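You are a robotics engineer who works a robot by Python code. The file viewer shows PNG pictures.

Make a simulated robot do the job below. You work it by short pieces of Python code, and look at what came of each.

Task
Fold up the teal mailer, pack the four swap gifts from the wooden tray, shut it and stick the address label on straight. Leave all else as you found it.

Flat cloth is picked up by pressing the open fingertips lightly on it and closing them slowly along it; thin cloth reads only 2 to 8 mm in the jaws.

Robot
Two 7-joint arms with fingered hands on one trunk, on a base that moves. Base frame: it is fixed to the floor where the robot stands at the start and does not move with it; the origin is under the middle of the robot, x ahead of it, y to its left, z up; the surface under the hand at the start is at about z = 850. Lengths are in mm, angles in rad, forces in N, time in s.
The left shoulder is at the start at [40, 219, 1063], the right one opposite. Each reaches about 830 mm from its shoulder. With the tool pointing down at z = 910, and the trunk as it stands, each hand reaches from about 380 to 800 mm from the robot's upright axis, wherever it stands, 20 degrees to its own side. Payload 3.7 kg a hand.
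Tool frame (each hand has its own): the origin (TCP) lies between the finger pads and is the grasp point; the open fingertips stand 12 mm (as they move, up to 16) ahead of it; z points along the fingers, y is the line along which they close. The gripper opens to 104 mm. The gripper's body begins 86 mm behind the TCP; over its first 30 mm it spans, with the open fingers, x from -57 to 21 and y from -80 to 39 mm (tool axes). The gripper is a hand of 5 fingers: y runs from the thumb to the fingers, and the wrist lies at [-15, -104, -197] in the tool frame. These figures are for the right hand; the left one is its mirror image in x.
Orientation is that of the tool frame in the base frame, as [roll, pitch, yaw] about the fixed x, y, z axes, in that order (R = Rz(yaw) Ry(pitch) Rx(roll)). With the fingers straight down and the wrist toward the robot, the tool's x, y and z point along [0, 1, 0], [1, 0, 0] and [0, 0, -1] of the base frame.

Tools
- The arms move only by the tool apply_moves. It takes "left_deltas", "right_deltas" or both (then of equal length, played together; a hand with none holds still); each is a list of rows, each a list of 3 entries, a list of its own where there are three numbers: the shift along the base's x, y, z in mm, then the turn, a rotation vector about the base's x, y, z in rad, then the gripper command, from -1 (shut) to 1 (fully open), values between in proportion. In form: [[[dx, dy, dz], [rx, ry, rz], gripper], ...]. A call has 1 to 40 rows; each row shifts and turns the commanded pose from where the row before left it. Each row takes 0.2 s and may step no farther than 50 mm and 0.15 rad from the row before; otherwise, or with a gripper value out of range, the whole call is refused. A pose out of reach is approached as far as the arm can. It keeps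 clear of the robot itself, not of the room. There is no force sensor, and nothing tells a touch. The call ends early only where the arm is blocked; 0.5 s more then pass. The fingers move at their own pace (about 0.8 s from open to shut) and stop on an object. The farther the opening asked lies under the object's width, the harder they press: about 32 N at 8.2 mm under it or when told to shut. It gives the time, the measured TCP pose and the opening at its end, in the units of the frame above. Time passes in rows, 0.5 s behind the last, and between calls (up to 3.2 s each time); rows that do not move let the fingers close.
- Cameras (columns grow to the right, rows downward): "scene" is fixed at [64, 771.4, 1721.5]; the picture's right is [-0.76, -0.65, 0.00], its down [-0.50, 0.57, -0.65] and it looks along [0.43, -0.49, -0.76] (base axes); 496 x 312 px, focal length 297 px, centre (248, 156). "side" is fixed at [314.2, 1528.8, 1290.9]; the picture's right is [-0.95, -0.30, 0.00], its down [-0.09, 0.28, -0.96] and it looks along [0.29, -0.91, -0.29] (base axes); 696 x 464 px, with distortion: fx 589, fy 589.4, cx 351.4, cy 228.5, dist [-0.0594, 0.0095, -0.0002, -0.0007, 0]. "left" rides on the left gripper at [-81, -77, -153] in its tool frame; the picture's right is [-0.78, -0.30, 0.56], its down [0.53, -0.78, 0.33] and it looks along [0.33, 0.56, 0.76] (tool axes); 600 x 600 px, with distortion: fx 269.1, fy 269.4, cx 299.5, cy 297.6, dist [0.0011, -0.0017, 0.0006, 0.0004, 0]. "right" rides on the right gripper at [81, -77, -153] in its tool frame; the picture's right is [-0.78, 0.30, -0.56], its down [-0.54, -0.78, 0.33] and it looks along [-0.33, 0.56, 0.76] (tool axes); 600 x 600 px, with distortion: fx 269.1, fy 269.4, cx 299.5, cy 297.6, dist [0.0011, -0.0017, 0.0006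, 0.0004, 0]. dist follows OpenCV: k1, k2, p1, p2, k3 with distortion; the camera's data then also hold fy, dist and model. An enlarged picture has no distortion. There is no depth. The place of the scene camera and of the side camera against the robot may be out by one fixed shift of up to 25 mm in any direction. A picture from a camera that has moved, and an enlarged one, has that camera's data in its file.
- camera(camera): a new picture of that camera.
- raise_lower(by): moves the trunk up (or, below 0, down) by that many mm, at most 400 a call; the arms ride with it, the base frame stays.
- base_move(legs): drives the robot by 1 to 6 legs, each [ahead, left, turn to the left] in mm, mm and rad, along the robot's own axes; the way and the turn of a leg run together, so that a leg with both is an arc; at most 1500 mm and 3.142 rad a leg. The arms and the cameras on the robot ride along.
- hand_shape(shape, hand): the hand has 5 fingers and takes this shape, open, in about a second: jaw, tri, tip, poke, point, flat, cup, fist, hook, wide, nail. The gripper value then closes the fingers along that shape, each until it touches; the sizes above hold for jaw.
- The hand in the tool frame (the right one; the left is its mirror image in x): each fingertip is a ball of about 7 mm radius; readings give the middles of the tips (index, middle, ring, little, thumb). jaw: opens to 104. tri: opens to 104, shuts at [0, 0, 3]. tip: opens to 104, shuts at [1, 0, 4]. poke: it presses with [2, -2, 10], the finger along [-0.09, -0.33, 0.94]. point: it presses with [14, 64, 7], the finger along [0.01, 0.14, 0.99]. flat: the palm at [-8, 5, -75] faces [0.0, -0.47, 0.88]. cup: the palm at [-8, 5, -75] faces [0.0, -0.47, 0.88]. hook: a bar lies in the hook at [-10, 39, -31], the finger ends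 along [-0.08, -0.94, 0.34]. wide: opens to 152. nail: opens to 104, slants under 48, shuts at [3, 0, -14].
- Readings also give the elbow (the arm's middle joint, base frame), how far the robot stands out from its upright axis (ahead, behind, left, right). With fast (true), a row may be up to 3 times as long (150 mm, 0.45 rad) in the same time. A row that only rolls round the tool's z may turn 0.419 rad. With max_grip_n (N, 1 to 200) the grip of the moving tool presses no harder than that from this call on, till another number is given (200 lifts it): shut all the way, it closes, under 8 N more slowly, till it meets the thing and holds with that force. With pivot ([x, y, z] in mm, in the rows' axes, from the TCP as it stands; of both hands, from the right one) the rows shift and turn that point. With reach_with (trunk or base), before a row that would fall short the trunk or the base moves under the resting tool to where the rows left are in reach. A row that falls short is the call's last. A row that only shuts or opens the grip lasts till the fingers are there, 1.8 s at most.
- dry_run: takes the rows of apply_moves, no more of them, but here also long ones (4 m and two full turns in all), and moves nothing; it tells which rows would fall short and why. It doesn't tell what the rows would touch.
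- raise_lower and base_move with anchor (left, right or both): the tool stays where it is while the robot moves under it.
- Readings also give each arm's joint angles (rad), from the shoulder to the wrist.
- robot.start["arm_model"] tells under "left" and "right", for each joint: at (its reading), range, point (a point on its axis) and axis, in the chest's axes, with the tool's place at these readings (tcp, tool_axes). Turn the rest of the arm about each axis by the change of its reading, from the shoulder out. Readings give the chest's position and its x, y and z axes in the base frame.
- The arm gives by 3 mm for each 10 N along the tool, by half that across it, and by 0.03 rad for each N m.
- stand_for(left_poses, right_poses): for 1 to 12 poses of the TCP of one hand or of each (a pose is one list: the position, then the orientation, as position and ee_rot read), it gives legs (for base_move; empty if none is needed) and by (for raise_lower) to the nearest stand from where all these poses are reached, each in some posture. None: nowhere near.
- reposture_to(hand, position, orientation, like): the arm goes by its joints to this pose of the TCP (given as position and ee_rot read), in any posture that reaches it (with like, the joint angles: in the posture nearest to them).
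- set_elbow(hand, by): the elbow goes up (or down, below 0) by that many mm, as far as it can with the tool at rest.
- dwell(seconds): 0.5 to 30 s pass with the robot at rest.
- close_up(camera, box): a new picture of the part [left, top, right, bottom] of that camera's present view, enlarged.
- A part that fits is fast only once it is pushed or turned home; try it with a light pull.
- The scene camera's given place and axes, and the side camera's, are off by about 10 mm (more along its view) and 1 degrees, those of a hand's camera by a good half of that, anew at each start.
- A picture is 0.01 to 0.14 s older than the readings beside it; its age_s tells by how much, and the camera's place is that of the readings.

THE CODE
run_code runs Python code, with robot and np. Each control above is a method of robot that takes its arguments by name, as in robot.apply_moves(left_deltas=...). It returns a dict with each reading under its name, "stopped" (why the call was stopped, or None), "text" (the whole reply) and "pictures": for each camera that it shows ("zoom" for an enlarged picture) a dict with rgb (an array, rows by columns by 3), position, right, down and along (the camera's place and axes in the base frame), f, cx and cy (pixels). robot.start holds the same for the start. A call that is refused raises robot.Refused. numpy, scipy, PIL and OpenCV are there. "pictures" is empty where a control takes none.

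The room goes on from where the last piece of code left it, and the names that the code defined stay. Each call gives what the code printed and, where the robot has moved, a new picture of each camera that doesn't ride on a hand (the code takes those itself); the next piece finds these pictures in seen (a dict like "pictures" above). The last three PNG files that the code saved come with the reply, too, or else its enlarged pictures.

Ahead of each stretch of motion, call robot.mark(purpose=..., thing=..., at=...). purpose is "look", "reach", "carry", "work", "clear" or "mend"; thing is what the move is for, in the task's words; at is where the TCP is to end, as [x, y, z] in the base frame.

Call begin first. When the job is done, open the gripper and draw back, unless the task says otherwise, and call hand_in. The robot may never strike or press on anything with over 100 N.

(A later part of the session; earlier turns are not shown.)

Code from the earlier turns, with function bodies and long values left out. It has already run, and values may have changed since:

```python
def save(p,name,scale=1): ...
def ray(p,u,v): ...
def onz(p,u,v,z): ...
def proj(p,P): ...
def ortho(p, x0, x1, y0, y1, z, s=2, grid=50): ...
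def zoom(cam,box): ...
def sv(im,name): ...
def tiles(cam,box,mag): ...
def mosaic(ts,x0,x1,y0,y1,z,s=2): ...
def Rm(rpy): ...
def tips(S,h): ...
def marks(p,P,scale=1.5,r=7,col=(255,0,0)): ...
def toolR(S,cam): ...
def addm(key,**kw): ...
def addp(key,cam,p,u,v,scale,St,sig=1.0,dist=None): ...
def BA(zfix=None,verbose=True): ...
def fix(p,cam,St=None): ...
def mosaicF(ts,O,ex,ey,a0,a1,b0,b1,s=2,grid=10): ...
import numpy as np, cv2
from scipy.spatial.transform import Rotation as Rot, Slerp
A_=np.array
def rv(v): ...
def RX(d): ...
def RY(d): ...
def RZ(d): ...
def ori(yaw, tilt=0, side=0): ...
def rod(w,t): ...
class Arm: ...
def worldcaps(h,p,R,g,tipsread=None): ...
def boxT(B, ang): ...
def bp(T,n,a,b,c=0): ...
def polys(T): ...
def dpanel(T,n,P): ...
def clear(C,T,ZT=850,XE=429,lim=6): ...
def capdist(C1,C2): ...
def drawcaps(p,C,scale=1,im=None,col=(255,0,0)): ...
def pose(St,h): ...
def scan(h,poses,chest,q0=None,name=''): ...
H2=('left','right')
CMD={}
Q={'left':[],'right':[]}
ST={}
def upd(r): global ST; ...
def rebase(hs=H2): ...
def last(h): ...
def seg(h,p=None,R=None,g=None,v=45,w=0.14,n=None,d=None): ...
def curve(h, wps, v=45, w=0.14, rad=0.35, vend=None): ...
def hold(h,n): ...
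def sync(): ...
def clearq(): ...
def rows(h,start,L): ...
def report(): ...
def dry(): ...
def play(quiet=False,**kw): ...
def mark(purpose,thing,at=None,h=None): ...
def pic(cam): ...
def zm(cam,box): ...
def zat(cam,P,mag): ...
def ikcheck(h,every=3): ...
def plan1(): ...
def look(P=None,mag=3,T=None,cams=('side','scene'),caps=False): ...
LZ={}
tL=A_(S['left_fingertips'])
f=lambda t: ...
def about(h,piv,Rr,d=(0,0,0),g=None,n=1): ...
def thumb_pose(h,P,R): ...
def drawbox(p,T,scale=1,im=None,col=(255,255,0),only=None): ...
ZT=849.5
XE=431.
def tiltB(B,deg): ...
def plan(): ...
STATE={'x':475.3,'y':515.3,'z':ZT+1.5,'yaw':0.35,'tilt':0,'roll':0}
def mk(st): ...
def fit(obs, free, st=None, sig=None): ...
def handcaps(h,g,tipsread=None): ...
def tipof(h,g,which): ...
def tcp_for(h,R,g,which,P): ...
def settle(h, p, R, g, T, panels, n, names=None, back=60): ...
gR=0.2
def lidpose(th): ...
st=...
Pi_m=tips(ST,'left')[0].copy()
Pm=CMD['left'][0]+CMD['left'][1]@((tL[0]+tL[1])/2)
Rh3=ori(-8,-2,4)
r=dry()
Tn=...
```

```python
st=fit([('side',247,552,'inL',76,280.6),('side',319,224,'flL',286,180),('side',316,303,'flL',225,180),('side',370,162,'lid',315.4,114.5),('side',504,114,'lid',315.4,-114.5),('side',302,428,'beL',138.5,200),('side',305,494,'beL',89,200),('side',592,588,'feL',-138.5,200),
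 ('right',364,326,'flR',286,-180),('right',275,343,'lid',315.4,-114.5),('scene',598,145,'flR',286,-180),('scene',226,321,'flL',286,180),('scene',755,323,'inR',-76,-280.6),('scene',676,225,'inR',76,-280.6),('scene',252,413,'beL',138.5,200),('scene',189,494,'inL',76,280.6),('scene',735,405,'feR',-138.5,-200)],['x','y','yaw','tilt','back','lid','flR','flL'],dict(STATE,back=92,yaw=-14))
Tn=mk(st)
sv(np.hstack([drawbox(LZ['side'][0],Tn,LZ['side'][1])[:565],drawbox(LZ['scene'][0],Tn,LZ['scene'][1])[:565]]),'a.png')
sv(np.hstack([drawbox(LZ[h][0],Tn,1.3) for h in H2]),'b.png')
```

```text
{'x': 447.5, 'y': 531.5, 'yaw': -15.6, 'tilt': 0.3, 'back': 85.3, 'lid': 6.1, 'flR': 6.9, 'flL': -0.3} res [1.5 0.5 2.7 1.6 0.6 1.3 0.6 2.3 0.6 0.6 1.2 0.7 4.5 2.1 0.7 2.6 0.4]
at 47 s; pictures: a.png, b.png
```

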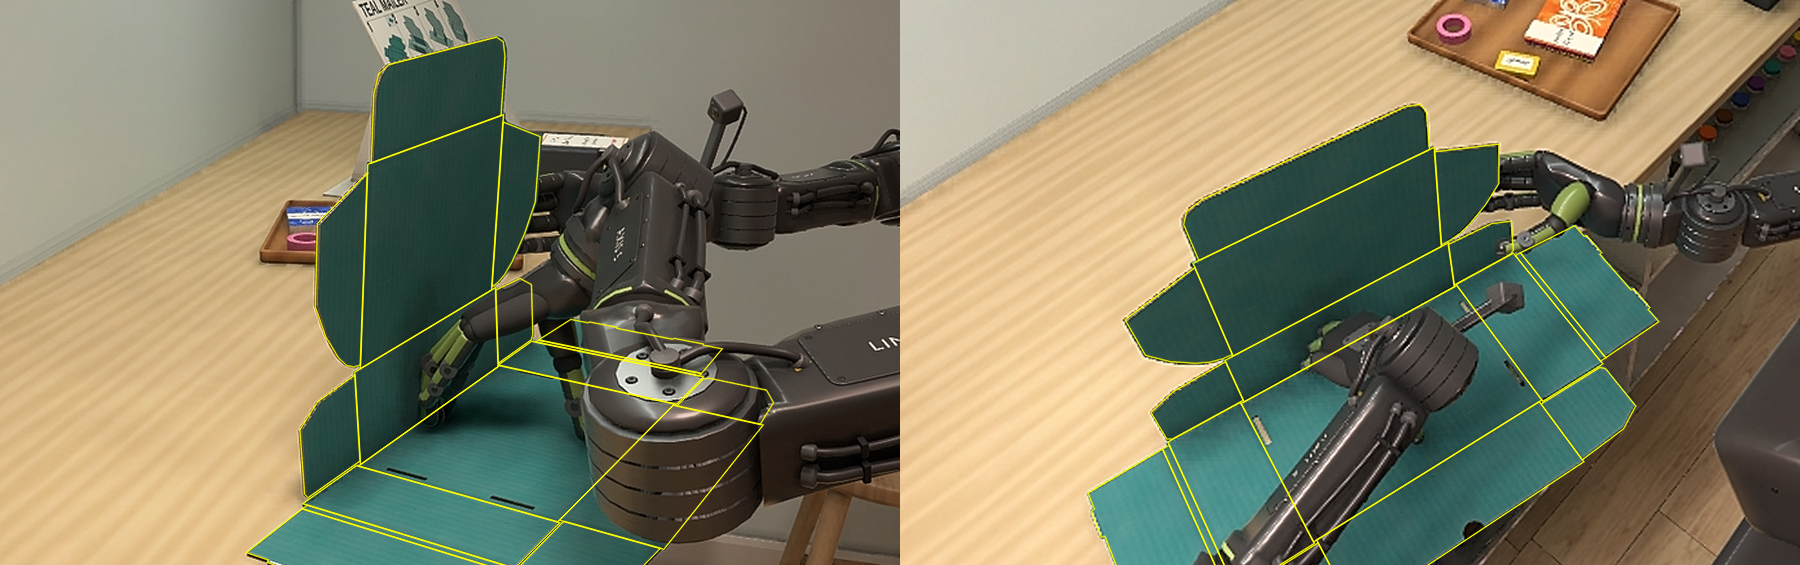

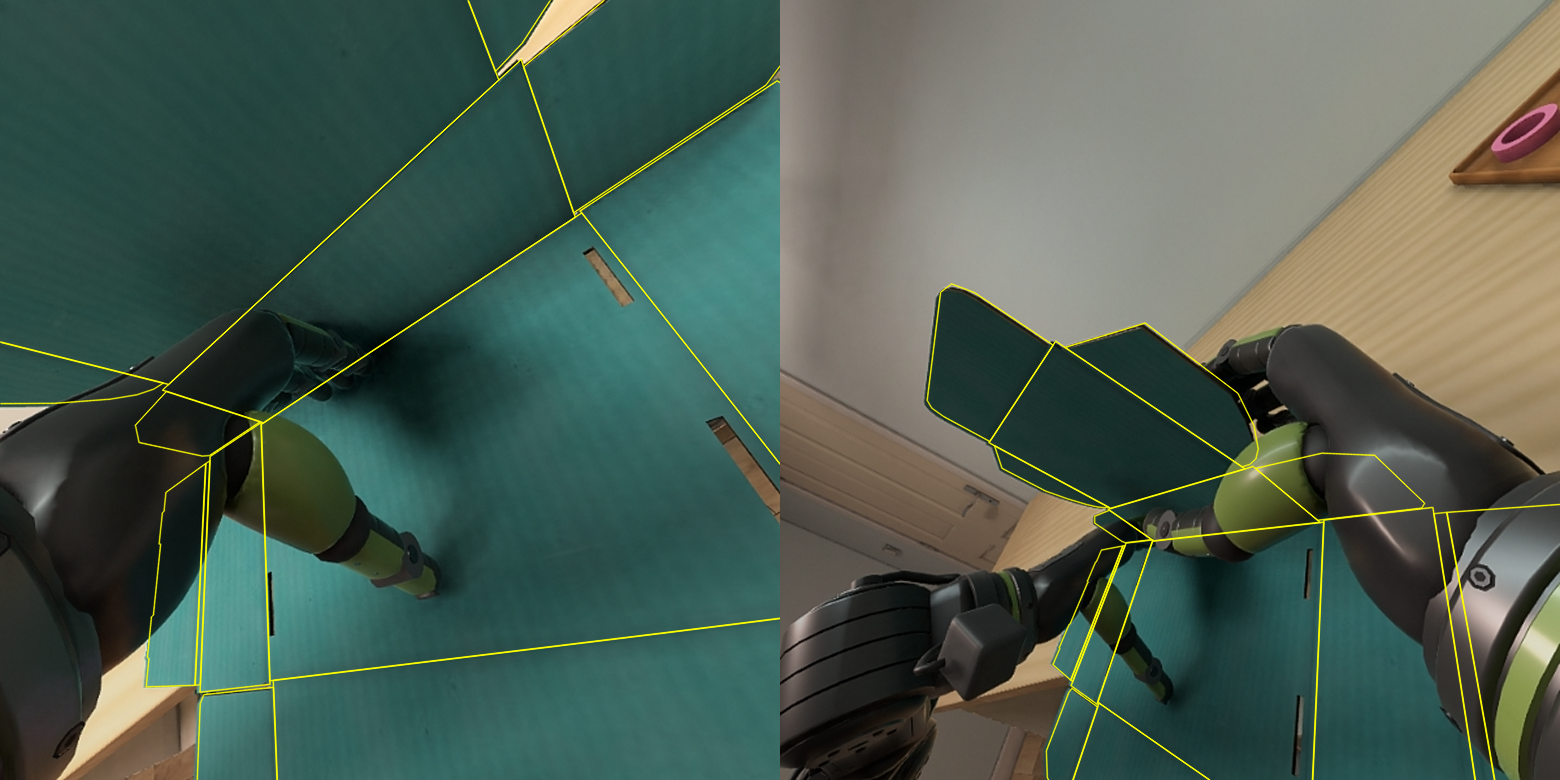

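```python
STATE.update(st); STATE.update(tilt=0,roll=0)
def BF(st=None):
    st=st or STATE; return A_([st['x'],st['y'],ZT]),RZ(st['yaw'])
def W(P,st=None): o,R=BF(st); return o+R@A_(P,float)
def WR(R,st=None): return BF(st)[1]@R
def Bx(P,st=None): o,R=BF(st); return (A_(P,float)-o)@R
def Vd(d,st=None): return BF(st)[1]@A_(d,float)
def cl(h,w,T,lim=6,skip=(),k=3): return [(float(a),b,c) for a,b,c in clear(worldcaps(h,*w),T,ZT,XE,lim=lim) if c not in skip][:k]
print(Bx(tips(ST,'left')).round(1)); print(Bx(tips(ST,'right')).round(1))
push=84; o2=W([push,0,0]); st2=dict(STATE,x=o2[0],y=o2[1],back=72,lid=0,flR=0); T2=mk(st2); print(o2,bp(T2,'inR',-76,-280),bp(T2,'floor',-81,-125),bp(T2,'front',-156,0))
RH=WR(ori(-58,0.5,2)); pHold=W([-14,55,3+7.3+3.2],st2)
print(Bx(pHold+tL@RH.T,st2).round(1))
for s_ in (dict(back=106,lid=6),dict(back=90,front=106),dict(back=110,lid=6),dict(back=90,front=112)): print(s_,cl('left',(pHold,RH,1),mk(dict(st2,**s_)),25,('floor','table')))
RS=WR(ori(90,35)); pS=tcp_for('right',RS,-1,'index',W([165,-215,125],st2))
print('turn',np.degrees(Rot.from_matrix(RS@CMD['right'][1].T).magnitude()))
def plan():
    clearq()
    p0=last('right')[0]; Rq=last('right')[1]
    seg('right',p0+Vd([52,-6,6]),RY(10)@Rq,n=4)
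    curve('right',[(p0+Vd([62,-80,10]),RY(12)@Rq,0.2),(pS+Vd([-40,-25,10]),rv(Rot.from_matrix(RS@(RY(12)@Rq).T).as_rotvec()*0.7)@RY(12)@Rq,-1),(pS,RS,-1)],v=35,vend=20)
    hold('left',6); seg('left',d=[0,0,4.5],n=1); seg('left',d=Vd([10,0,0]),n=1); seg('left',d=Vd([push-16,0,0]),n=4); seg('left',d=Vd([8,0,0]),n=1)
    pl=last('left')[0]
    curve('left',[(pl+Vd([-22,8,18]),WR(ori(-10,0,3)),1),(pHold+[0,0,22],WR(ori(-52,0.5,2)),1),(pHold+[0,0,8],RH,1)],v=30)
plan(); ikcheck('left',4); ikcheck('right',3); sync(); r=dry()
for i,(a,b) in enumerate(zip(Q['left'],Q['right'])):
    u=np.clip((i-6)/6,0,1); o=W([push*u,0,0]); T=mk(dict(st2,x=o[0],y=o[1]))
    print(i,cl('left',a,T,6,('floor','table'),1),cl('right',b,T,15,(),2),capdist(worldcaps('left',*a),worldcaps('right',*b))[0])
clearq()
```

```text
[[ 69.7  11.3  10.4]
 [ 69.   26.7  10.5]
 [ 65.9  42.8  16.2]
 [ 62.2  56.5  35.9]
 [-47.6   0.7  14.6]]
[[  89.9 -144.4  152.2]
 [  89.4 -143.8  135.1]
 [  89.4 -147.5  119. ]
 [  92.7 -159.3  103.9]
 [  11.7 -139.8  142.9]]
[528.34 508.87 849.5 ] [379.65 259.74 851.  ] [416.64 410.35 851.  ] [378.12 550.94 851.  ]
[[ 11.5   2.6  10.8]
 [ 26.8  10.7  10.2]
 [ 40.8  19.2  14.9]
 [ 51.7  29.1  34.6]
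 [-45.7 104.3  11.3]]
{'back': 106, 'lid': 6} [(3.3, 'littleM', 'lid'), (8.8, 'littleP', 'lid'), (9.0, 'littleP', 'back')]
{'back': 90, 'front': 106} [(4.4, 'thumbB', 'front'), (9.6, 'thumbD', 'front'), (14.6, 'thumb', 'outL')]
{'back': 110, 'lid': 6} [(-4.2, 'littleM', 'lid'), (-1.8, 'wrist', 'flL'), (1.1, 'wrist', 'lid')]
{'back': 90, 'front': 112} [(-0.9, 'thumbB', 'front'), (1.7, 'thumbD', 'front'), (14.3, 'thumb', 'front')]
turn 101.93611847036625
0 [459. 540. 862.] [ 1.38  0.45 -1.38  2.01  0.85 -1.65  1.28] err 0 0.00 elb [ 328.  843. 1017.] wr [ 363.  555. 1063.]
4 [459. 540. 862.] [ 1.58  0.46 -1.59  2.01  0.96 -1.51  1.39] err 0 0.00 elb [ 331.  847. 1069.] wr [ 363.  555. 1063.]
8 [485. 533. 866.] [ 1.65  0.42 -1.66  1.9   1.01 -1.41  1.36] err 0 0.00 elb [ 335.  836. 1089.] wr [ 389.  548. 1068.]
12 [542. 517. 866.] [ 1.63  0.33 -1.65  1.63  1.03 -1.33  1.22] err 0 0.00 elb [ 345.  807. 1084.] wr [ 445.  532. 1068.]
16 [525. 540. 884.] [ 1.59  0.55 -1.55  1.76  1.19 -1.08  0.63] err 0 0.00 elb [ 318.  873. 1073.] wr [ 445.  608. 1082.]
20 [529. 564. 884.] [ 1.49  0.61 -1.41  1.58  1.62 -1.04 -0.25] err 0 0.00 elb [ 308.  889. 1049.] wr [ 494.  665. 1081.]
21 [530. 566. 871.] [ 1.44  0.6  -1.38  1.52  1.7  -1.07 -0.45] err 0 0.00 elb [ 310.  884. 1037.] wr [ 507.  670. 1068.]
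0 [471. 376. 993.] [ 0.36  1.1  -0.54  2.31  0.08 -0.37  2.6 ] err 0 0.00 elb [118.   4. 929.] wr [308. 223. 977.]
3 [507. 361. 997.] [ 0.48  1.06 -0.51  2.2   0.65 -0.45  2.18] err 0 0.00 elb [139.  11. 928.] wr [ 344.  208. 1003.]
6 [509. 282. 999.] [ 1.54  1.44 -1.74  2.02  0.79  0.1   2.18] err 0 0.00 elb [ 109.  -30. 1060.] wr [ 358.  117. 1007.]
9 [536. 264. 994.] [ 1.69  1.32 -1.9   1.72  0.34  0.45  2.32] err 0 0.00 elb [ 146.  -20. 1070.] wr [ 416.   76. 1006.]
12 [563. 249. 988.] [ 1.62  1.17 -1.8   1.4   0.13  0.76  2.19] err 0 0.00 elb [ 189.   -2. 1068.] wr [ 474.   45. 1018.]
15 [591. 238. 983.] [ 1.58  0.99 -1.69  1.06 -0.06  1.07  2.  ] err 0 0.00 elb [ 237.   28. 1065.] wr [ 530.   30. 1040.]
18 [622. 245. 976.] [ 1.58  0.78 -1.6   0.72 -0.25  1.32  1.75] err 0 0.00 elb [ 288.   76. 1068.] wr [ 579.   45. 1066.]
19 [633. 248. 974.] [ 1.59  0.69 -1.58  0.6  -0.32  1.4   1.64] err 0 0.00 elb [ 304.   97. 1071.] wr [ 594.   53. 1075.]
22 rows: every row is in reach
left fingertips at the last pose, as now bent (base frame): [[541.0, 506.0, 869.0], [558.0, 510.0, 868.0], [572.0, 515.0, 873.0], [586.0, 521.0, 892.0], [513.0, 621.0, 869.0]]
right fingertips at the last pose, as now bent (base frame): [[635.0, 280.0, 994.0], [651.0, 275.0, 994.0], [667.0, 268.0, 997.0], [680.0, 259.0, 1009.0], [623.0, 216.0, 950.0]]
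0 [(5.5, 'index', 'back')] [(1.4, 'ringD', 'flR'), (2.4, 'ring', 'flR')] 68.2
1 [(5.5, 'index', 'back')] [(-8.5, 'ringD', 'flR'), (-7.5, 'ring', 'flR')] 78.7
2 [(5.5, 'index', 'back')] [(-8.5, 'indexD', 'flR'), (-7.5, 'index', 'flR')] 89.2
3 [(5.5, 'index', 'back')] [(2.4, 'indexD', 'flR'), (3.4, 'index', 'flR')] 100.4
4 [(5.5, 'index', 'back')] [(7.3, 'index', 'flR'), (10.3, 'middle', 'flR')] 121.2
5 [(5.5, 'index', 'back')] [] 146.8
6 [] [] 167.4
7 [] [] 174.9
8 [] [] 176.0
9 [(5.0, 'index', 'back')] [] 177.1
10 [(2.1, 'index', 'back')] [] 178.0
11 [(-0.7, 'index', 'back')] [] 178.6
12 [(5.0, 'index', 'back')] [] 184.2
13 [] [] 219.9
14 [] [] 240.0
15 [] [] 248.2
16 [] [] 251.7
17 [] [] 253.1
18 [] [] 253.9
19 [] [] 254.7
20 [] [] 257.4
21 [] [] 259.5
at 47 s; pictures: scene, side
```

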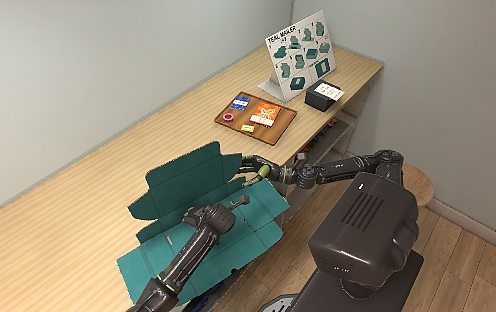

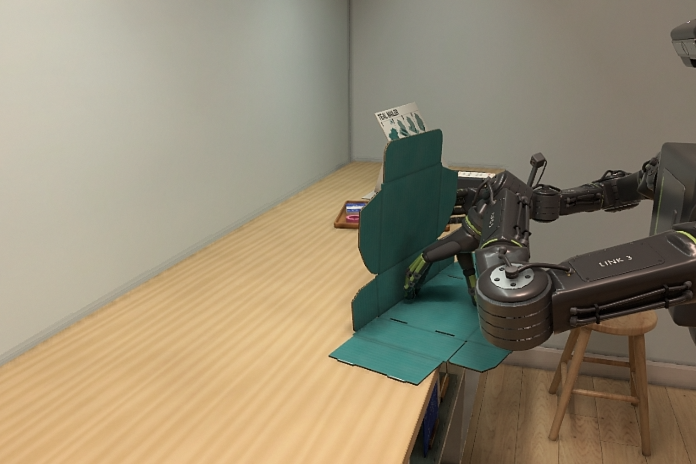

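```python
clearq()
p0=last('right')[0]; Rq=last('right')[1]
curve('right',[(p0+Vd([58,-4,8]),RY(10)@Rq,0.2),(p0+Vd([66,-78,10]),RY(12)@Rq,0.2)],v=18,rad=0.25)
mark('clear','teal mailer',h='right'); play()
Tn=mk(dict(STATE,back=70,lid=0,flR=0))
sv(look([520,500,950],1.8,Tn),'a.png'); sv(look(None,1,Tn,('left','right')),'b.png')
```

```text
l at [460.3 536.4 864.7] off [ 1.3 -4.   3. ] [ 0.  -0.9  0. ] w 102.0 q [ 1.32  0.41 -1.28  2.01  0.79 -1.73  1.23] elb [325.7, 838.7, 989.4]
r at [ 499.9  285.  1002.6] off [-1.4 -2.6  1.3] [0.2 0.1 0.1] w 63.0 q [ 0.94  1.47 -1.07  2.13  0.6  -0.08  2.52] elb [94.8, -28.6, 1039.6]
t 49.6 stopped None chest [3.2, 501.6, 1061.9]
at 50 s; pictures: scene, side, a.png, b.png
```

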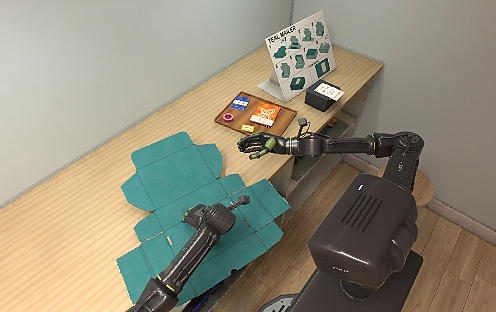

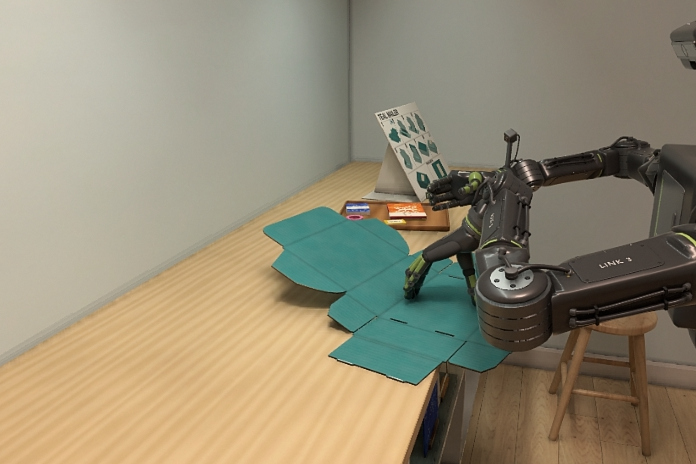

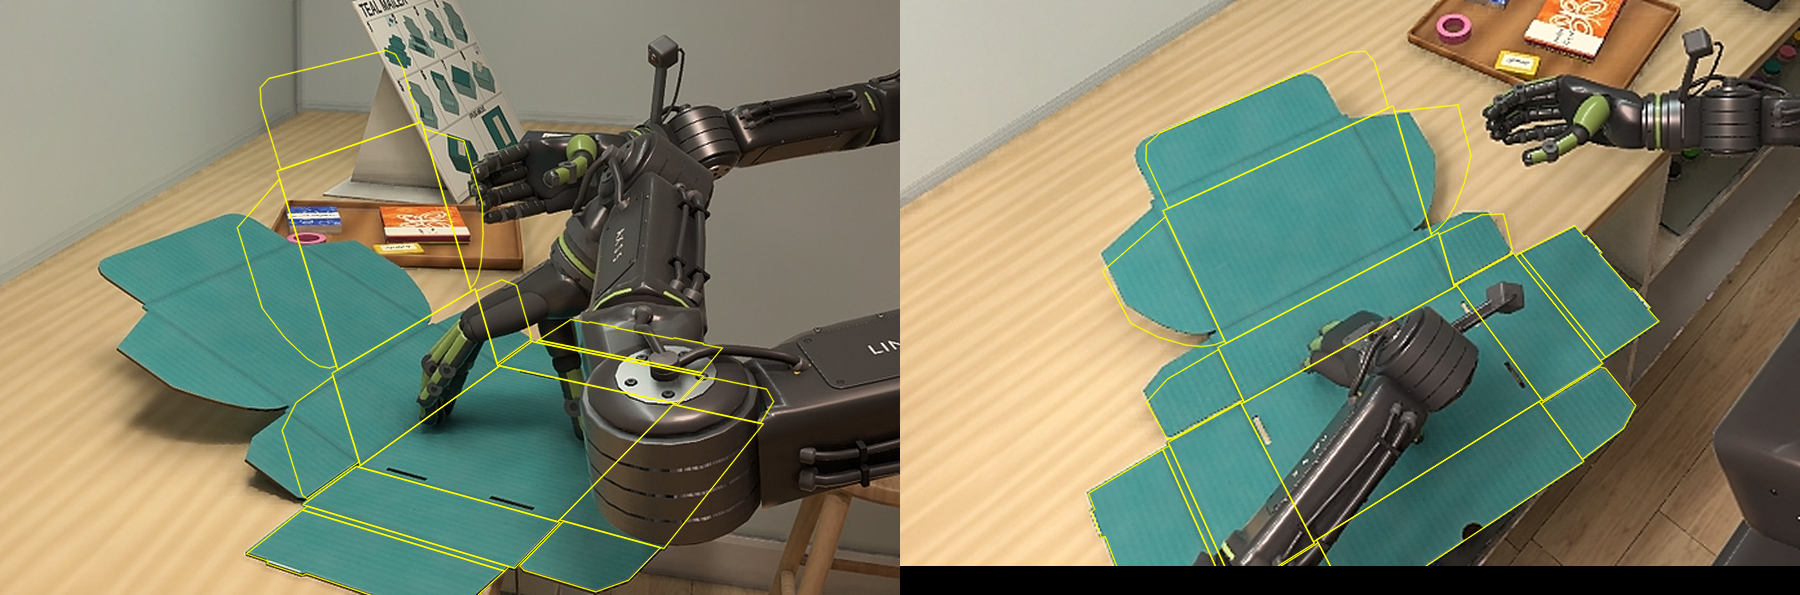

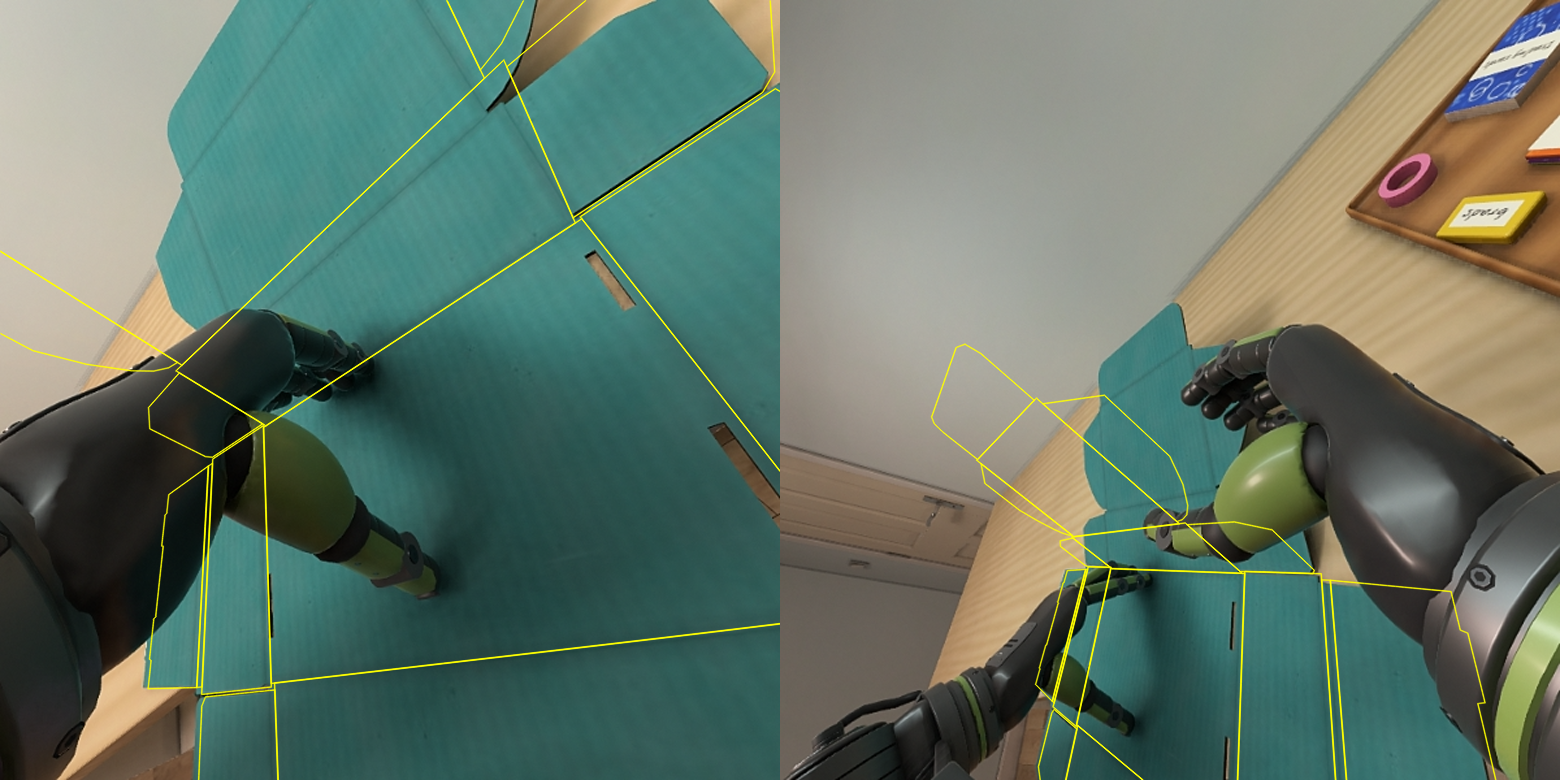

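```python
st=fit([('side',247,552,'inL',76,280.6),('side',117,349,'flL',286,180),('side',170,388,'flL',225,180),('side',141,303,'lid',315.4,114.5),('side',277,231,'lid',315.4,-114.5),('side',245,459,'beL',138.5,200),('side',358,240,'flR',286,-180),('side',592,588,'feL',-138.5,200),
 ('scene',509,112,'flR',286,-180),('scene',201,254,'flL',286,180),('scene',755,323,'inR',-76,-280.6),('scene',676,225,'inR',76,-280.6),('scene',244,393,'beL',138.5,200),('scene',189,494,'inL',76,280.6),('scene',735,405,'feR',-138.5,-200)],['x','y','yaw','back','lid','flR','flL'],dict(STATE,back=25,lid=0))
Tn=mk(st)
sv(np.hstack([drawbox(LZ['side'][0],Tn,LZ['side'][1])[:565],drawbox(LZ['scene'][0],Tn,LZ['scene'][1])[:565]]),'a.png')
r=robot.dwell(seconds=0.5) if False else None
z=zat('side',[600,560,900],1.8); sv(drawbox(z,Tn,1.5),'b.png')
```

```text
{'x': 447.3, 'y': 532.2, 'yaw': -15.7, 'back': 22.0, 'lid': 0.4, 'flR': -0.9, 'flL': -3.3} res [ 1.2  0.8  3.2  2.5 19.5  0.3  4.3  2.1  1.   0.2  4.3  1.9  2.4  2.4  0.4]
at 50 s; pictures: a.png, b.png
```

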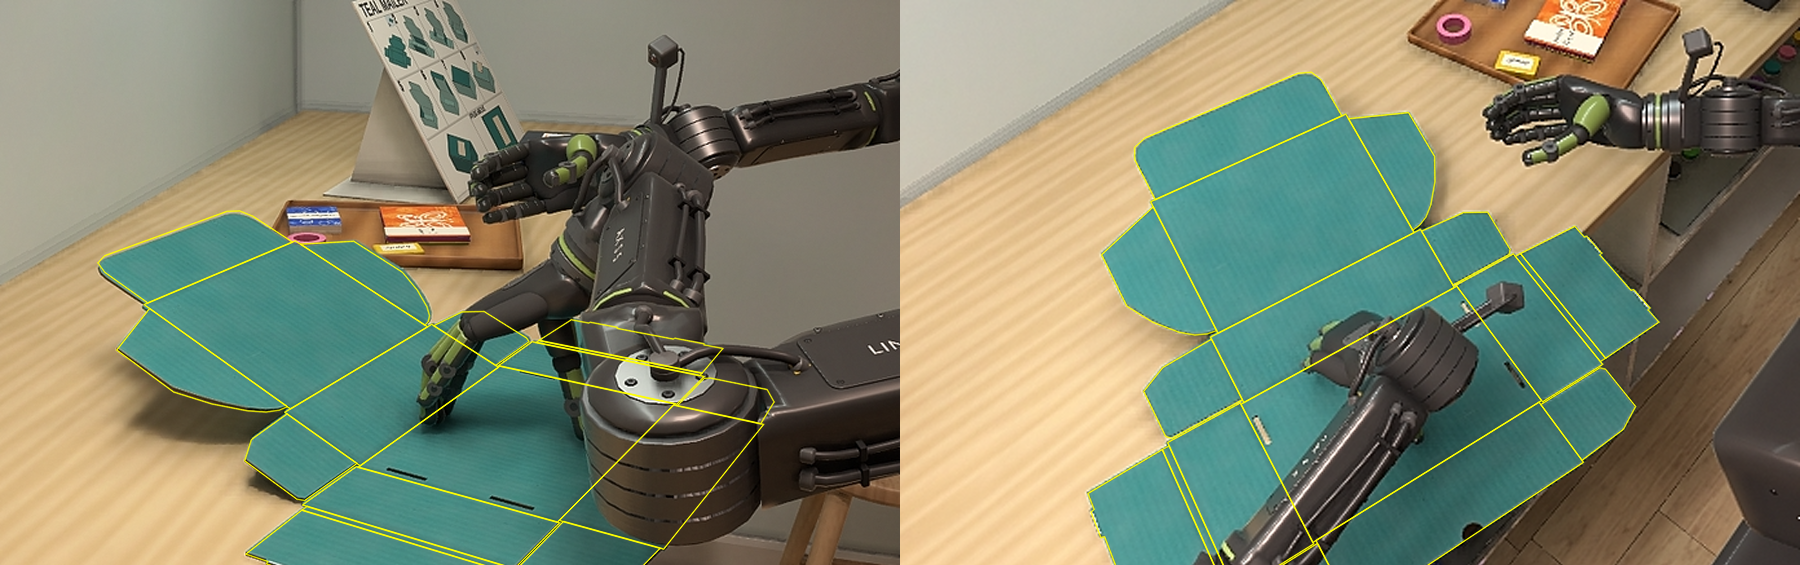

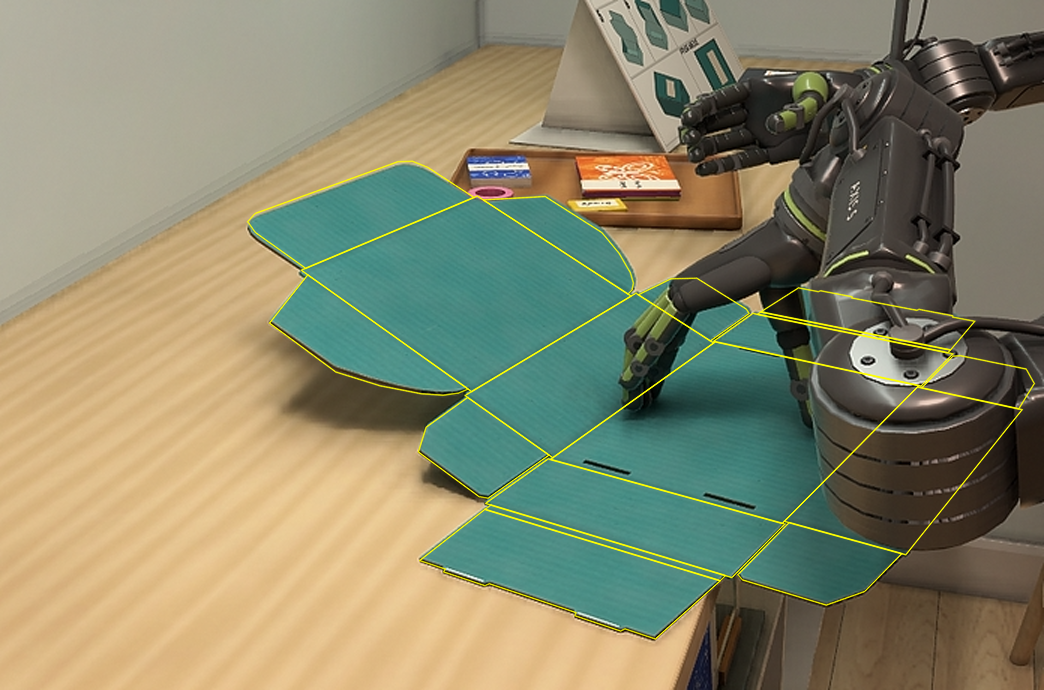

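```python
STATE.update(st); STATE.update(flL=0,flR=2,lid=0,back=22)
push=86; o2=W([push,0,0]); st2=dict(STATE,x=o2[0],y=o2[1]); T1=mk(STATE); T2=mk(st2)
RH=WR(ori(-90,0.5,3)); pHold=W([18,50,3+7.3+3.2],st2)+[0,2,0]
RP=WR(ori(80,18)); gP=0.6
def thp(P,R,g,st=None,h='right'): return tcp_for(h,R,g,'thumb',W(P,st))+[0,2,0]
def plan():
    clearq()
    pl=last('left')[0]
    curve('left',[(pl+[0,5,50],WR(ori(-5,0,3)),1),(pHold+[-5,10,60],WR(ori(-70,0,3)),1),(pHold+[0,0,48],RH,1)],v=30)
    curve('right',[(A_([440,340,990.]),WR(ori(60,25,-35)),gP),(thp([-178,-25,45],RP,gP),RP,gP),(thp([-172,0,-7],RP,gP),RP,gP)],v=32,vend=14)
    sync()
    seg('right',thp([-153,0,-7],RP,gP),n=2); seg('right',thp([-153+push-8,0,-7],RP,gP),n=4); seg('right',thp([-153+push,0,-7],RP,gP),n=1)
    hold('left',4); seg('left',pHold+[0,0,10],n=3)
plan(); ikcheck('left',5); ikcheck('right',2); sync(); r=dry(); n=len(Q['left'])
for i,(a,b) in enumerate(zip(Q['left'],Q['right'])):
    u=np.clip((i-(n-6))/4.4,0,1); o=W([push*u,0,0]); T=mk(dict(st2,x=o[0],y=o[1]))
    print(i,cl('left',a,T,10,(),1),cl('right',b,T,12,(),2),capdist(worldcaps('left',*a),worldcaps('right',*b)))
clearq()
```

```text
0 [459. 543. 890.] [ 1.42  0.49 -1.31  2.03  0.92 -1.61  1.14] err 0 0.00 elb [ 324.  857. 1026.] wr [ 362.  573. 1089.]
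5 [507. 555. 917.] [ 1.5   0.62 -1.31  1.76  1.38 -1.17  0.21] err 0 0.00 elb [ 308.  890. 1051.] wr [ 448.  641. 1115.]
10 [557. 562. 920.] [ 1.48  0.42 -1.21  1.18  1.83 -1.37 -0.87] err 0 0.00 elb [ 335.  836. 1044.] wr [ 563.  666. 1117.]
15 [561. 554. 911.] [ 1.5   0.3  -1.22  0.96  1.92 -1.52 -1.21] err 0 0.00 elb [ 347.  801. 1048.] wr [ 594.  655. 1108.]
20 [561. 554. 911.] [ 1.5   0.31 -1.23  0.96  1.93 -1.51 -1.21] err 0 0.00 elb [ 347.  801. 1049.] wr [ 594.  655. 1108.]
25 [561. 554. 911.] [ 1.5   0.31 -1.23  0.96  1.93 -1.51 -1.21] err 0 0.00 elb [ 347.  801. 1049.] wr [ 594.  655. 1108.]
30 [561. 554. 911.] [ 1.5   0.31 -1.23  0.96  1.93 -1.51 -1.21] err 0 0.00 elb [ 347.  801. 1049.] wr [ 594.  655. 1108.]
33 [561. 554. 873.] [ 1.44  0.31 -1.24  0.97  1.9  -1.46 -1.24] err 0 0.00 elb [ 344.  803. 1028.] wr [ 594.  655. 1070.]
0 [ 497.  291. 1001.] [ 1.14  1.47 -1.26  2.14  0.77 -0.12  2.24] err 0 0.00 elb [  97.  -31. 1046.] wr [ 336.  137. 1023.]
2 [490. 298. 999.] [ 1.32  1.47 -1.37  2.18  0.98 -0.23  1.81] err 0 0.00 elb [  98.  -31. 1053.] wr [ 332.  145. 1044.]
4 [482. 304. 998.] [ 1.37  1.46 -1.35  2.23  0.99 -0.37  1.58] err 0 0.00 elb [ 101.  -31. 1055.] wr [ 325.  159. 1065.]
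6 [474. 311. 996.] [ 1.41  1.44 -1.32  2.28  0.95 -0.52  1.4 ] err 0 0.00 elb [ 110.  -29. 1056.] wr [ 315.  179. 1083.]
8 [466. 317. 995.] [ 1.45  1.39 -1.29  2.35  0.88 -0.69  1.25] err 0 0.00 elb [ 123.  -26. 1057.] wr [ 303.  202. 1096.]
10 [459. 324. 993.] [ 1.48  1.33 -1.29  2.42  0.8  -0.86  1.11] err 0 0.00 elb [ 142.  -21. 1059.] wr [ 289.  229. 1105.]
12 [450. 333. 991.] [ 1.52  1.25 -1.3   2.49  0.72 -1.03  0.96] err 0 0.00 elb [ 167.  -12. 1060.] wr [ 273.  258. 1107.]
13 [444. 339. 990.] [ 1.53  1.2  -1.31  2.51  0.67 -1.13  0.89] err 5 0.01 elb [ 182.   -5. 1061.] wr [ 268.  272. 1107.]
14 [437. 347. 988.] [ 1.55  1.13 -1.34  2.51  0.63 -1.22  0.82] err 19 0.05 elb [ 199.    4. 1063.] wr [ 268.  287. 1106.]
15 [424. 367. 982.] [ 1.57  1.05 -1.36  2.51  0.62 -1.3   0.79] err 32 0.08 elb [ 221.   18. 1065.] wr [ 267.  305. 1105.]
16 [409. 394. 974.] [ 1.57  0.99 -1.36  2.51  0.67 -1.31  0.82] err 35 0.09 elb [ 238.   30. 1066.] wr [ 265.  320. 1105.]
17 [393. 420. 966.] [ 1.57  0.92 -1.37  2.51  0.7  -1.31  0.86] err 35 0.09 elb [ 256.   44. 1065.] wr [ 262.  335. 1104.]
18 [378. 447. 958.] [ 1.56  0.84 -1.37  2.51  0.73 -1.3   0.9 ] err 33 0.09 elb [ 273.   61. 1064.] wr [ 258.  352. 1102.]
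19 [363. 473. 950.] [ 1.56  0.76 -1.38  2.51  0.75 -1.29  0.94] err 28 0.08 elb [ 290.   79. 1062.] wr [ 252.  368. 1098.]
20 [347. 499. 942.] [ 1.54  0.69 -1.39  2.51  0.76 -1.28  0.97] err 21 0.05 elb [ 305.   99. 1058.] wr [ 245.  385. 1093.]
21 [332. 526. 934.] [ 1.52  0.61 -1.4   2.51  0.76 -1.25  1.  ] err 11 0.03 elb [ 318.  120. 1052.] wr [ 238.  400. 1087.]
22 [317. 552. 926.] [ 1.5   0.53 -1.42  2.51  0.77 -1.22  1.02] err 0 0.00 elb [ 329.  141. 1044.] wr [ 230.  415. 1081.]
24 [292. 603. 902.] [ 1.41  0.39 -1.46  2.41  0.72 -1.14  1.02] err 0 0.00 elb [ 343.  182. 1017.] wr [ 235.  452. 1058.]
26 [302. 622. 860.] [ 1.3   0.35 -1.54  2.32  0.58 -1.09  0.99] err 0 0.00 elb [339. 195. 981.] wr [ 245.  471. 1015.]
28 [320. 617. 860.] [ 1.3   0.39 -1.52  2.29  0.63 -1.03  0.93] err 0 0.00 elb [336. 183. 982.] wr [ 264.  466. 1015.]
30 [357. 606. 860.] [ 1.31  0.45 -1.5   2.2   0.72 -0.92  0.81] err 0 0.00 elb [331. 164. 988.] wr [ 301.  455. 1015.]
32 [395. 596. 860.] [ 1.33  0.49 -1.48  2.1   0.84 -0.83  0.67] err 0 0.00 elb [327. 152. 995.] wr [ 339.  445. 1015.]
33 [403. 594. 860.] [ 1.33  0.5  -1.48  2.07  0.86 -0.81  0.63] err 0 0.00 elb [326. 150. 995.] wr [ 347.  443. 1015.]
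34 rows: right hand would fall short: row 14, 15, 16, 17, 18 (row 14: joint 4 at its end (1 is at the shoulder); short by 4.0 mm and 0.052 rad; another posture of the arm reaches the last pose; with reach_with the robot looks for a place from which the rows are in reach)
left fingertips at the last pose, as now bent (base frame): [[539.0, 498.0, 870.0], [556.0, 493.0, 870.0], [571.0, 489.0, 875.0], [586.0, 487.0, 895.0], [577.0, 609.0, 871.0]]
right fingertips at the last pose, as now bent (base frame): [[413.0, 628.0, 868.0], [428.0, 620.0, 868.0], [442.0, 612.0, 872.0], [456.0, 604.0, 884.0], [386.0, 559.0, 845.0]]
0 [] [] (np.float64(173.0), 'cam', 'thumb')
1 [] [] (np.float64(192.3), 'cam', 'thumb')
2 [] [] (np.float64(194.9), 'indexM', 'thumb')
3 [] [] (np.float64(196.5), 'indexM', 'thumb')
4 [] [] (np.float64(199.7), 'indexM', 'thumb')
5 [] [] (np.float64(195.5), 'indexP', 'index')
6 [] [] (np.float64(190.1), 'indexP', 'index')
7 [] [] (np.float64(185.5), 'indexP', 'index')
8 [] [] (np.float64(181.1), 'middleP', 'index')
9 [] [] (np.float64(177.1), 'middleP', 'index')
10 [] [] (np.float64(169.5), 'middleP', 'index')
11 [] [] (np.float64(160.0), 'middleP', 'index')
12 [] [] (np.float64(151.0), 'middleP', 'index')
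13 [] [] (np.float64(145.0), 'middleP', 'index')
14 [] [] (np.float64(138.1), 'middleP', 'index')
15 [] [] (np.float64(128.0), 'middleP', 'index')
16 [] [] (np.float64(119.7), 'indexP', 'index')
17 [] [] (np.float64(115.0), 'indexP', 'middle')
18 [] [] (np.float64(112.6), 'indexP', 'ring')
19 [] [] (np.float64(116.6), 'indexP', 'ring')
20 [] [] (np.float64(124.3), 'indexM', 'little')
21 [] [] (np.float64(136.5), 'indexM', 'little')
22 [] [] (np.float64(154.6), 'indexM', 'little')
23 [] [] (np.float64(159.2), 'cam', 'littleP')
24 [] [] (np.float64(163.9), 'cam', 'littleP')
25 [] [(11.5, 'thumb', 'front')] (np.float64(170.9), 'cam', 'littleM')
26 [] [(9.2, 'thumb', 'front'), (10.5, 'thumbD', 'front')] (np.float64(174.7), 'cam', 'littleM')
27 [] [(-0.2, 'thumb', 'front'), (2.7, 'thumbD', 'front')] (np.float64(169.0), 'cam', 'littleM')
28 [] [(-7.5, 'thumb', 'front'), (-0.7, 'thumbD', 'front')] (np.float64(163.6), 'cam', 'littleM')
29 [] [(-7.5, 'thumb', 'front'), (-0.7, 'thumbD', 'front')] (np.float64(152.0), 'indexM', 'littleM')
30 [] [(-7.5, 'thumb', 'front'), (-0.7, 'thumbD', 'front')] (np.float64(133.5), 'indexM', 'littleM')
31 [] [(-7.5, 'thumb', 'front'), (-0.7, 'thumbD', 'front')] (np.float64(111.0), 'indexM', 'littleM')
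32 [] [(-7.5, 'thumb', 'front'), (-0.7, 'thumbD', 'front')] (np.float64(88.7), 'indexM', 'littleM')
33 [] [(-7.5, 'thumb', 'front'), (-0.7, 'thumbD', 'front')] (np.float64(78.3), 'indexM', 'littleM')
at 50 s; pictures: scene, side
```

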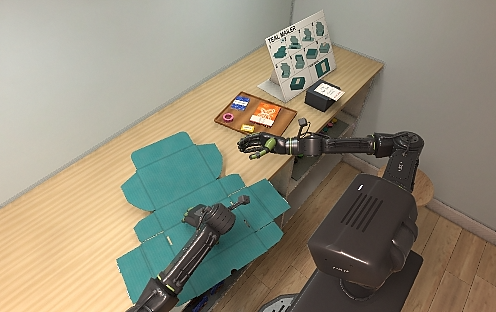

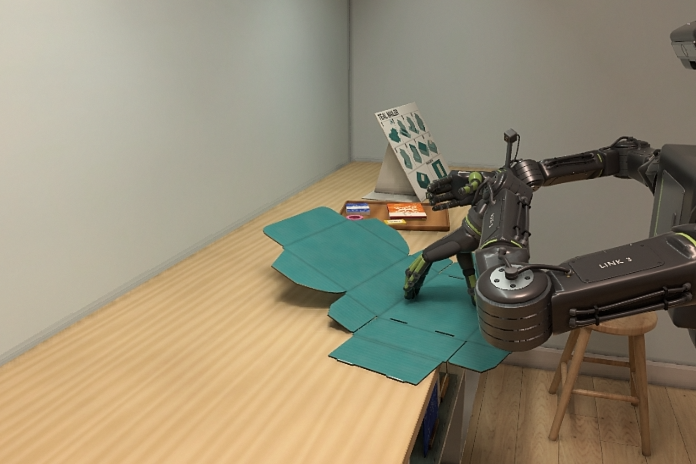

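```python
def plan():
    clearq()
    pl=last('left')[0]
    curve('left',[(pl+[0,5,50],WR(ori(-5,0,3)),1),(pHold+[-5,10,60],WR(ori(-70,0,3)),1),(pHold+[0,0,48],RH,1)],v=30)
    curve('right',[(A_([440,400,975.]),WR(ori(88,25,-8)),gP),(thp([-176,-25,45],RP,gP),RP,gP),(thp([-170,0,-1],RP,gP),RP,gP)],v=36,vend=14)
plan(); r=dry()
print([capdist(worldcaps('left',*a),worldcaps('right',*b))[0] for a,b in zip(Q['left'],Q['right'])]); print([cl('right',b,T1,12,(),1) for b in Q['right']])
if 'every row is in reach' in r['text']:
    mark('reach','teal mailer',h='right'); play()
    print(Bx(tips(ST,'right')).round(1))
    sv(look(None,1,T1,('left','right')),'b.png')
```

```text
23 rows: every row is in reach
left fingertips at the last pose, as now bent (base frame): [[539.0, 498.0, 908.0], [556.0, 493.0, 908.0], [571.0, 489.0, 913.0], [586.0, 487.0, 933.0], [577.0, 609.0, 909.0]]
right fingertips at the last pose, as now bent (base frame): [[314.0, 655.0, 875.0], [329.0, 648.0, 875.0], [343.0, 640.0, 878.0], [357.0, 632.0, 891.0], [287.0, 587.0, 852.0]]
[np.float64(170.7), np.float64(188.2), np.float64(187.7), np.float64(185.3), np.float64(172.8), np.float64(161.3), np.float64(151.0), np.float64(142.3), np.float64(135.5), np.float64(130.6), np.float64(121.3), np.float64(109.8), np.float64(98.1), np.float64(91.7), np.float64(86.4), np.float64(89.9), np.float64(98.7), np.float64(115.9), np.float64(137.8), np.float64(152.7), np.float64(160.4), np.float64(167.2), np.float64(169.9)]
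[[], [], [], [], [], [], [], [], [], [], [], [], [], [], [], [], [], [], [], [], [], [], [(6.7, 'thumb', 'front')]]
l at [561.6 551.7 911.7] off [ 0.6 -2.4  0.7] [0.  0.2 0. ] w 102.0 q [ 1.43  0.27 -1.04  0.97  1.76 -1.6  -1.17] elb [347.8, 792.0, 1030.1]
r at [304.7 619.2 868.7] off [ 1.2 -2.3  3. ] [-0.1 -0.2  0.2] w 83.5 q [ 2.18  0.1  -2.22  2.35  0.15 -0.68  2.13] elb [311.2, 274.3, 1234.7]
t 55.3 stopped None chest [4.4, 503.7, 1063.0]
[[-158.9   93.5   30.3]
 [-142.8   89.9   30.7]
 [-125.    86.9   33.4]
 [-111.    78.3   49.2]
 [-169.    -0.8    0.7]]
at 55 s; pictures: scene, side, b.png
```

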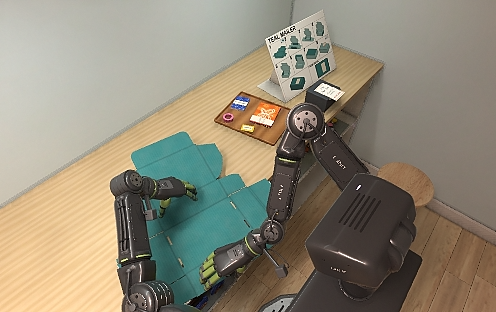

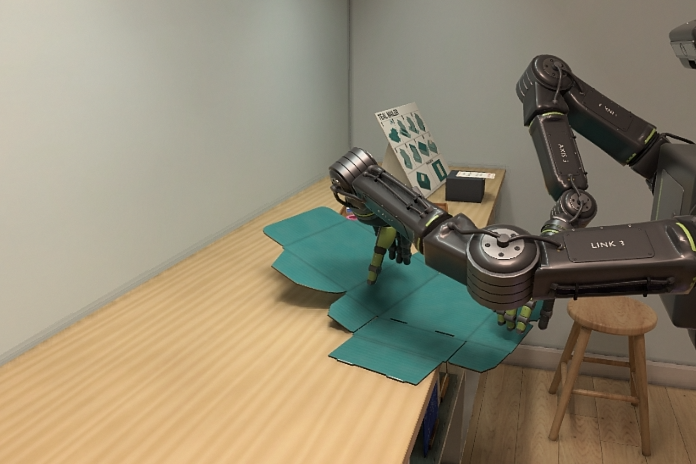

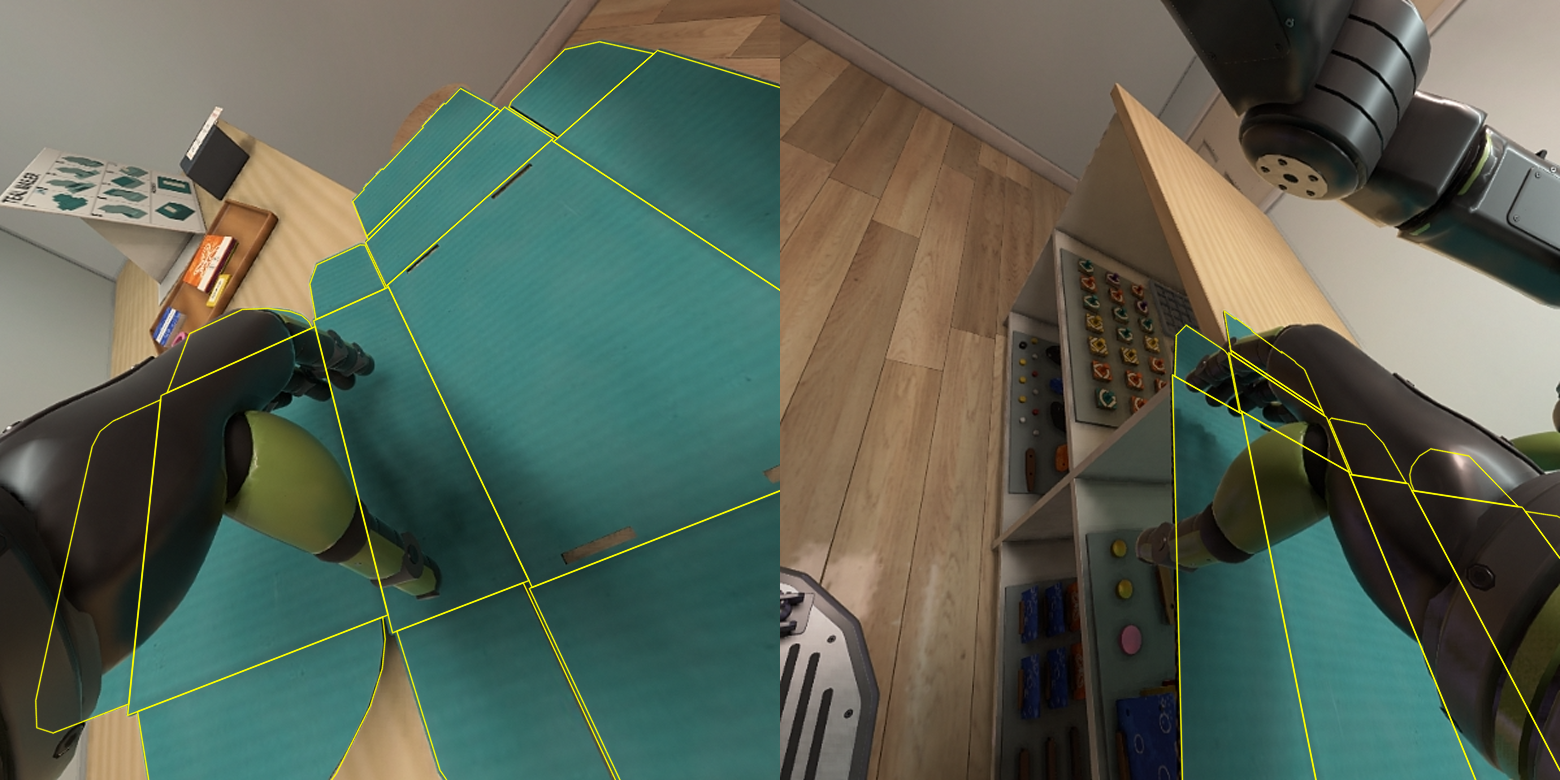

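```python
clearq()
seg('right',thp([-155,1,-5],RP,gP),n=2); seg('right',thp([-153+push-8,1,-5],RP,gP),n=4); seg('right',thp([-153+push,1,-5],RP,gP),n=1)
hold('left',5); seg('left',pHold+[0,0,14],n=2)
mark('work','teal mailer',h='right'); play()
sv(look([560,500,880],1.8,T2),'a.png'); sv(look(None,1,T2,('left','right')),'b.png')
```

```text
l at [561.6 552.2 877.8] off [ 0.6 -1.9  0.8] [0.  0.2 0. ] w 102.0 q [ 1.36  0.27 -1.04  0.98  1.74 -1.55 -1.2 ] elb [346.1, 795.6, 1009.1]
r at [402.3 592.6 862.4] off [-0.6 -1.9  0.7] [-0.1 -0.2  0.2] w 83.4 q [ 2.07  0.3  -2.27  2.09  0.17 -0.35  1.88] elb [322.0, 211.2, 1198.9]
t 57.2 stopped None chest [5.0, 504.1, 1061.8]
at 57 s; pictures: scene, side, a.png, b.png
```

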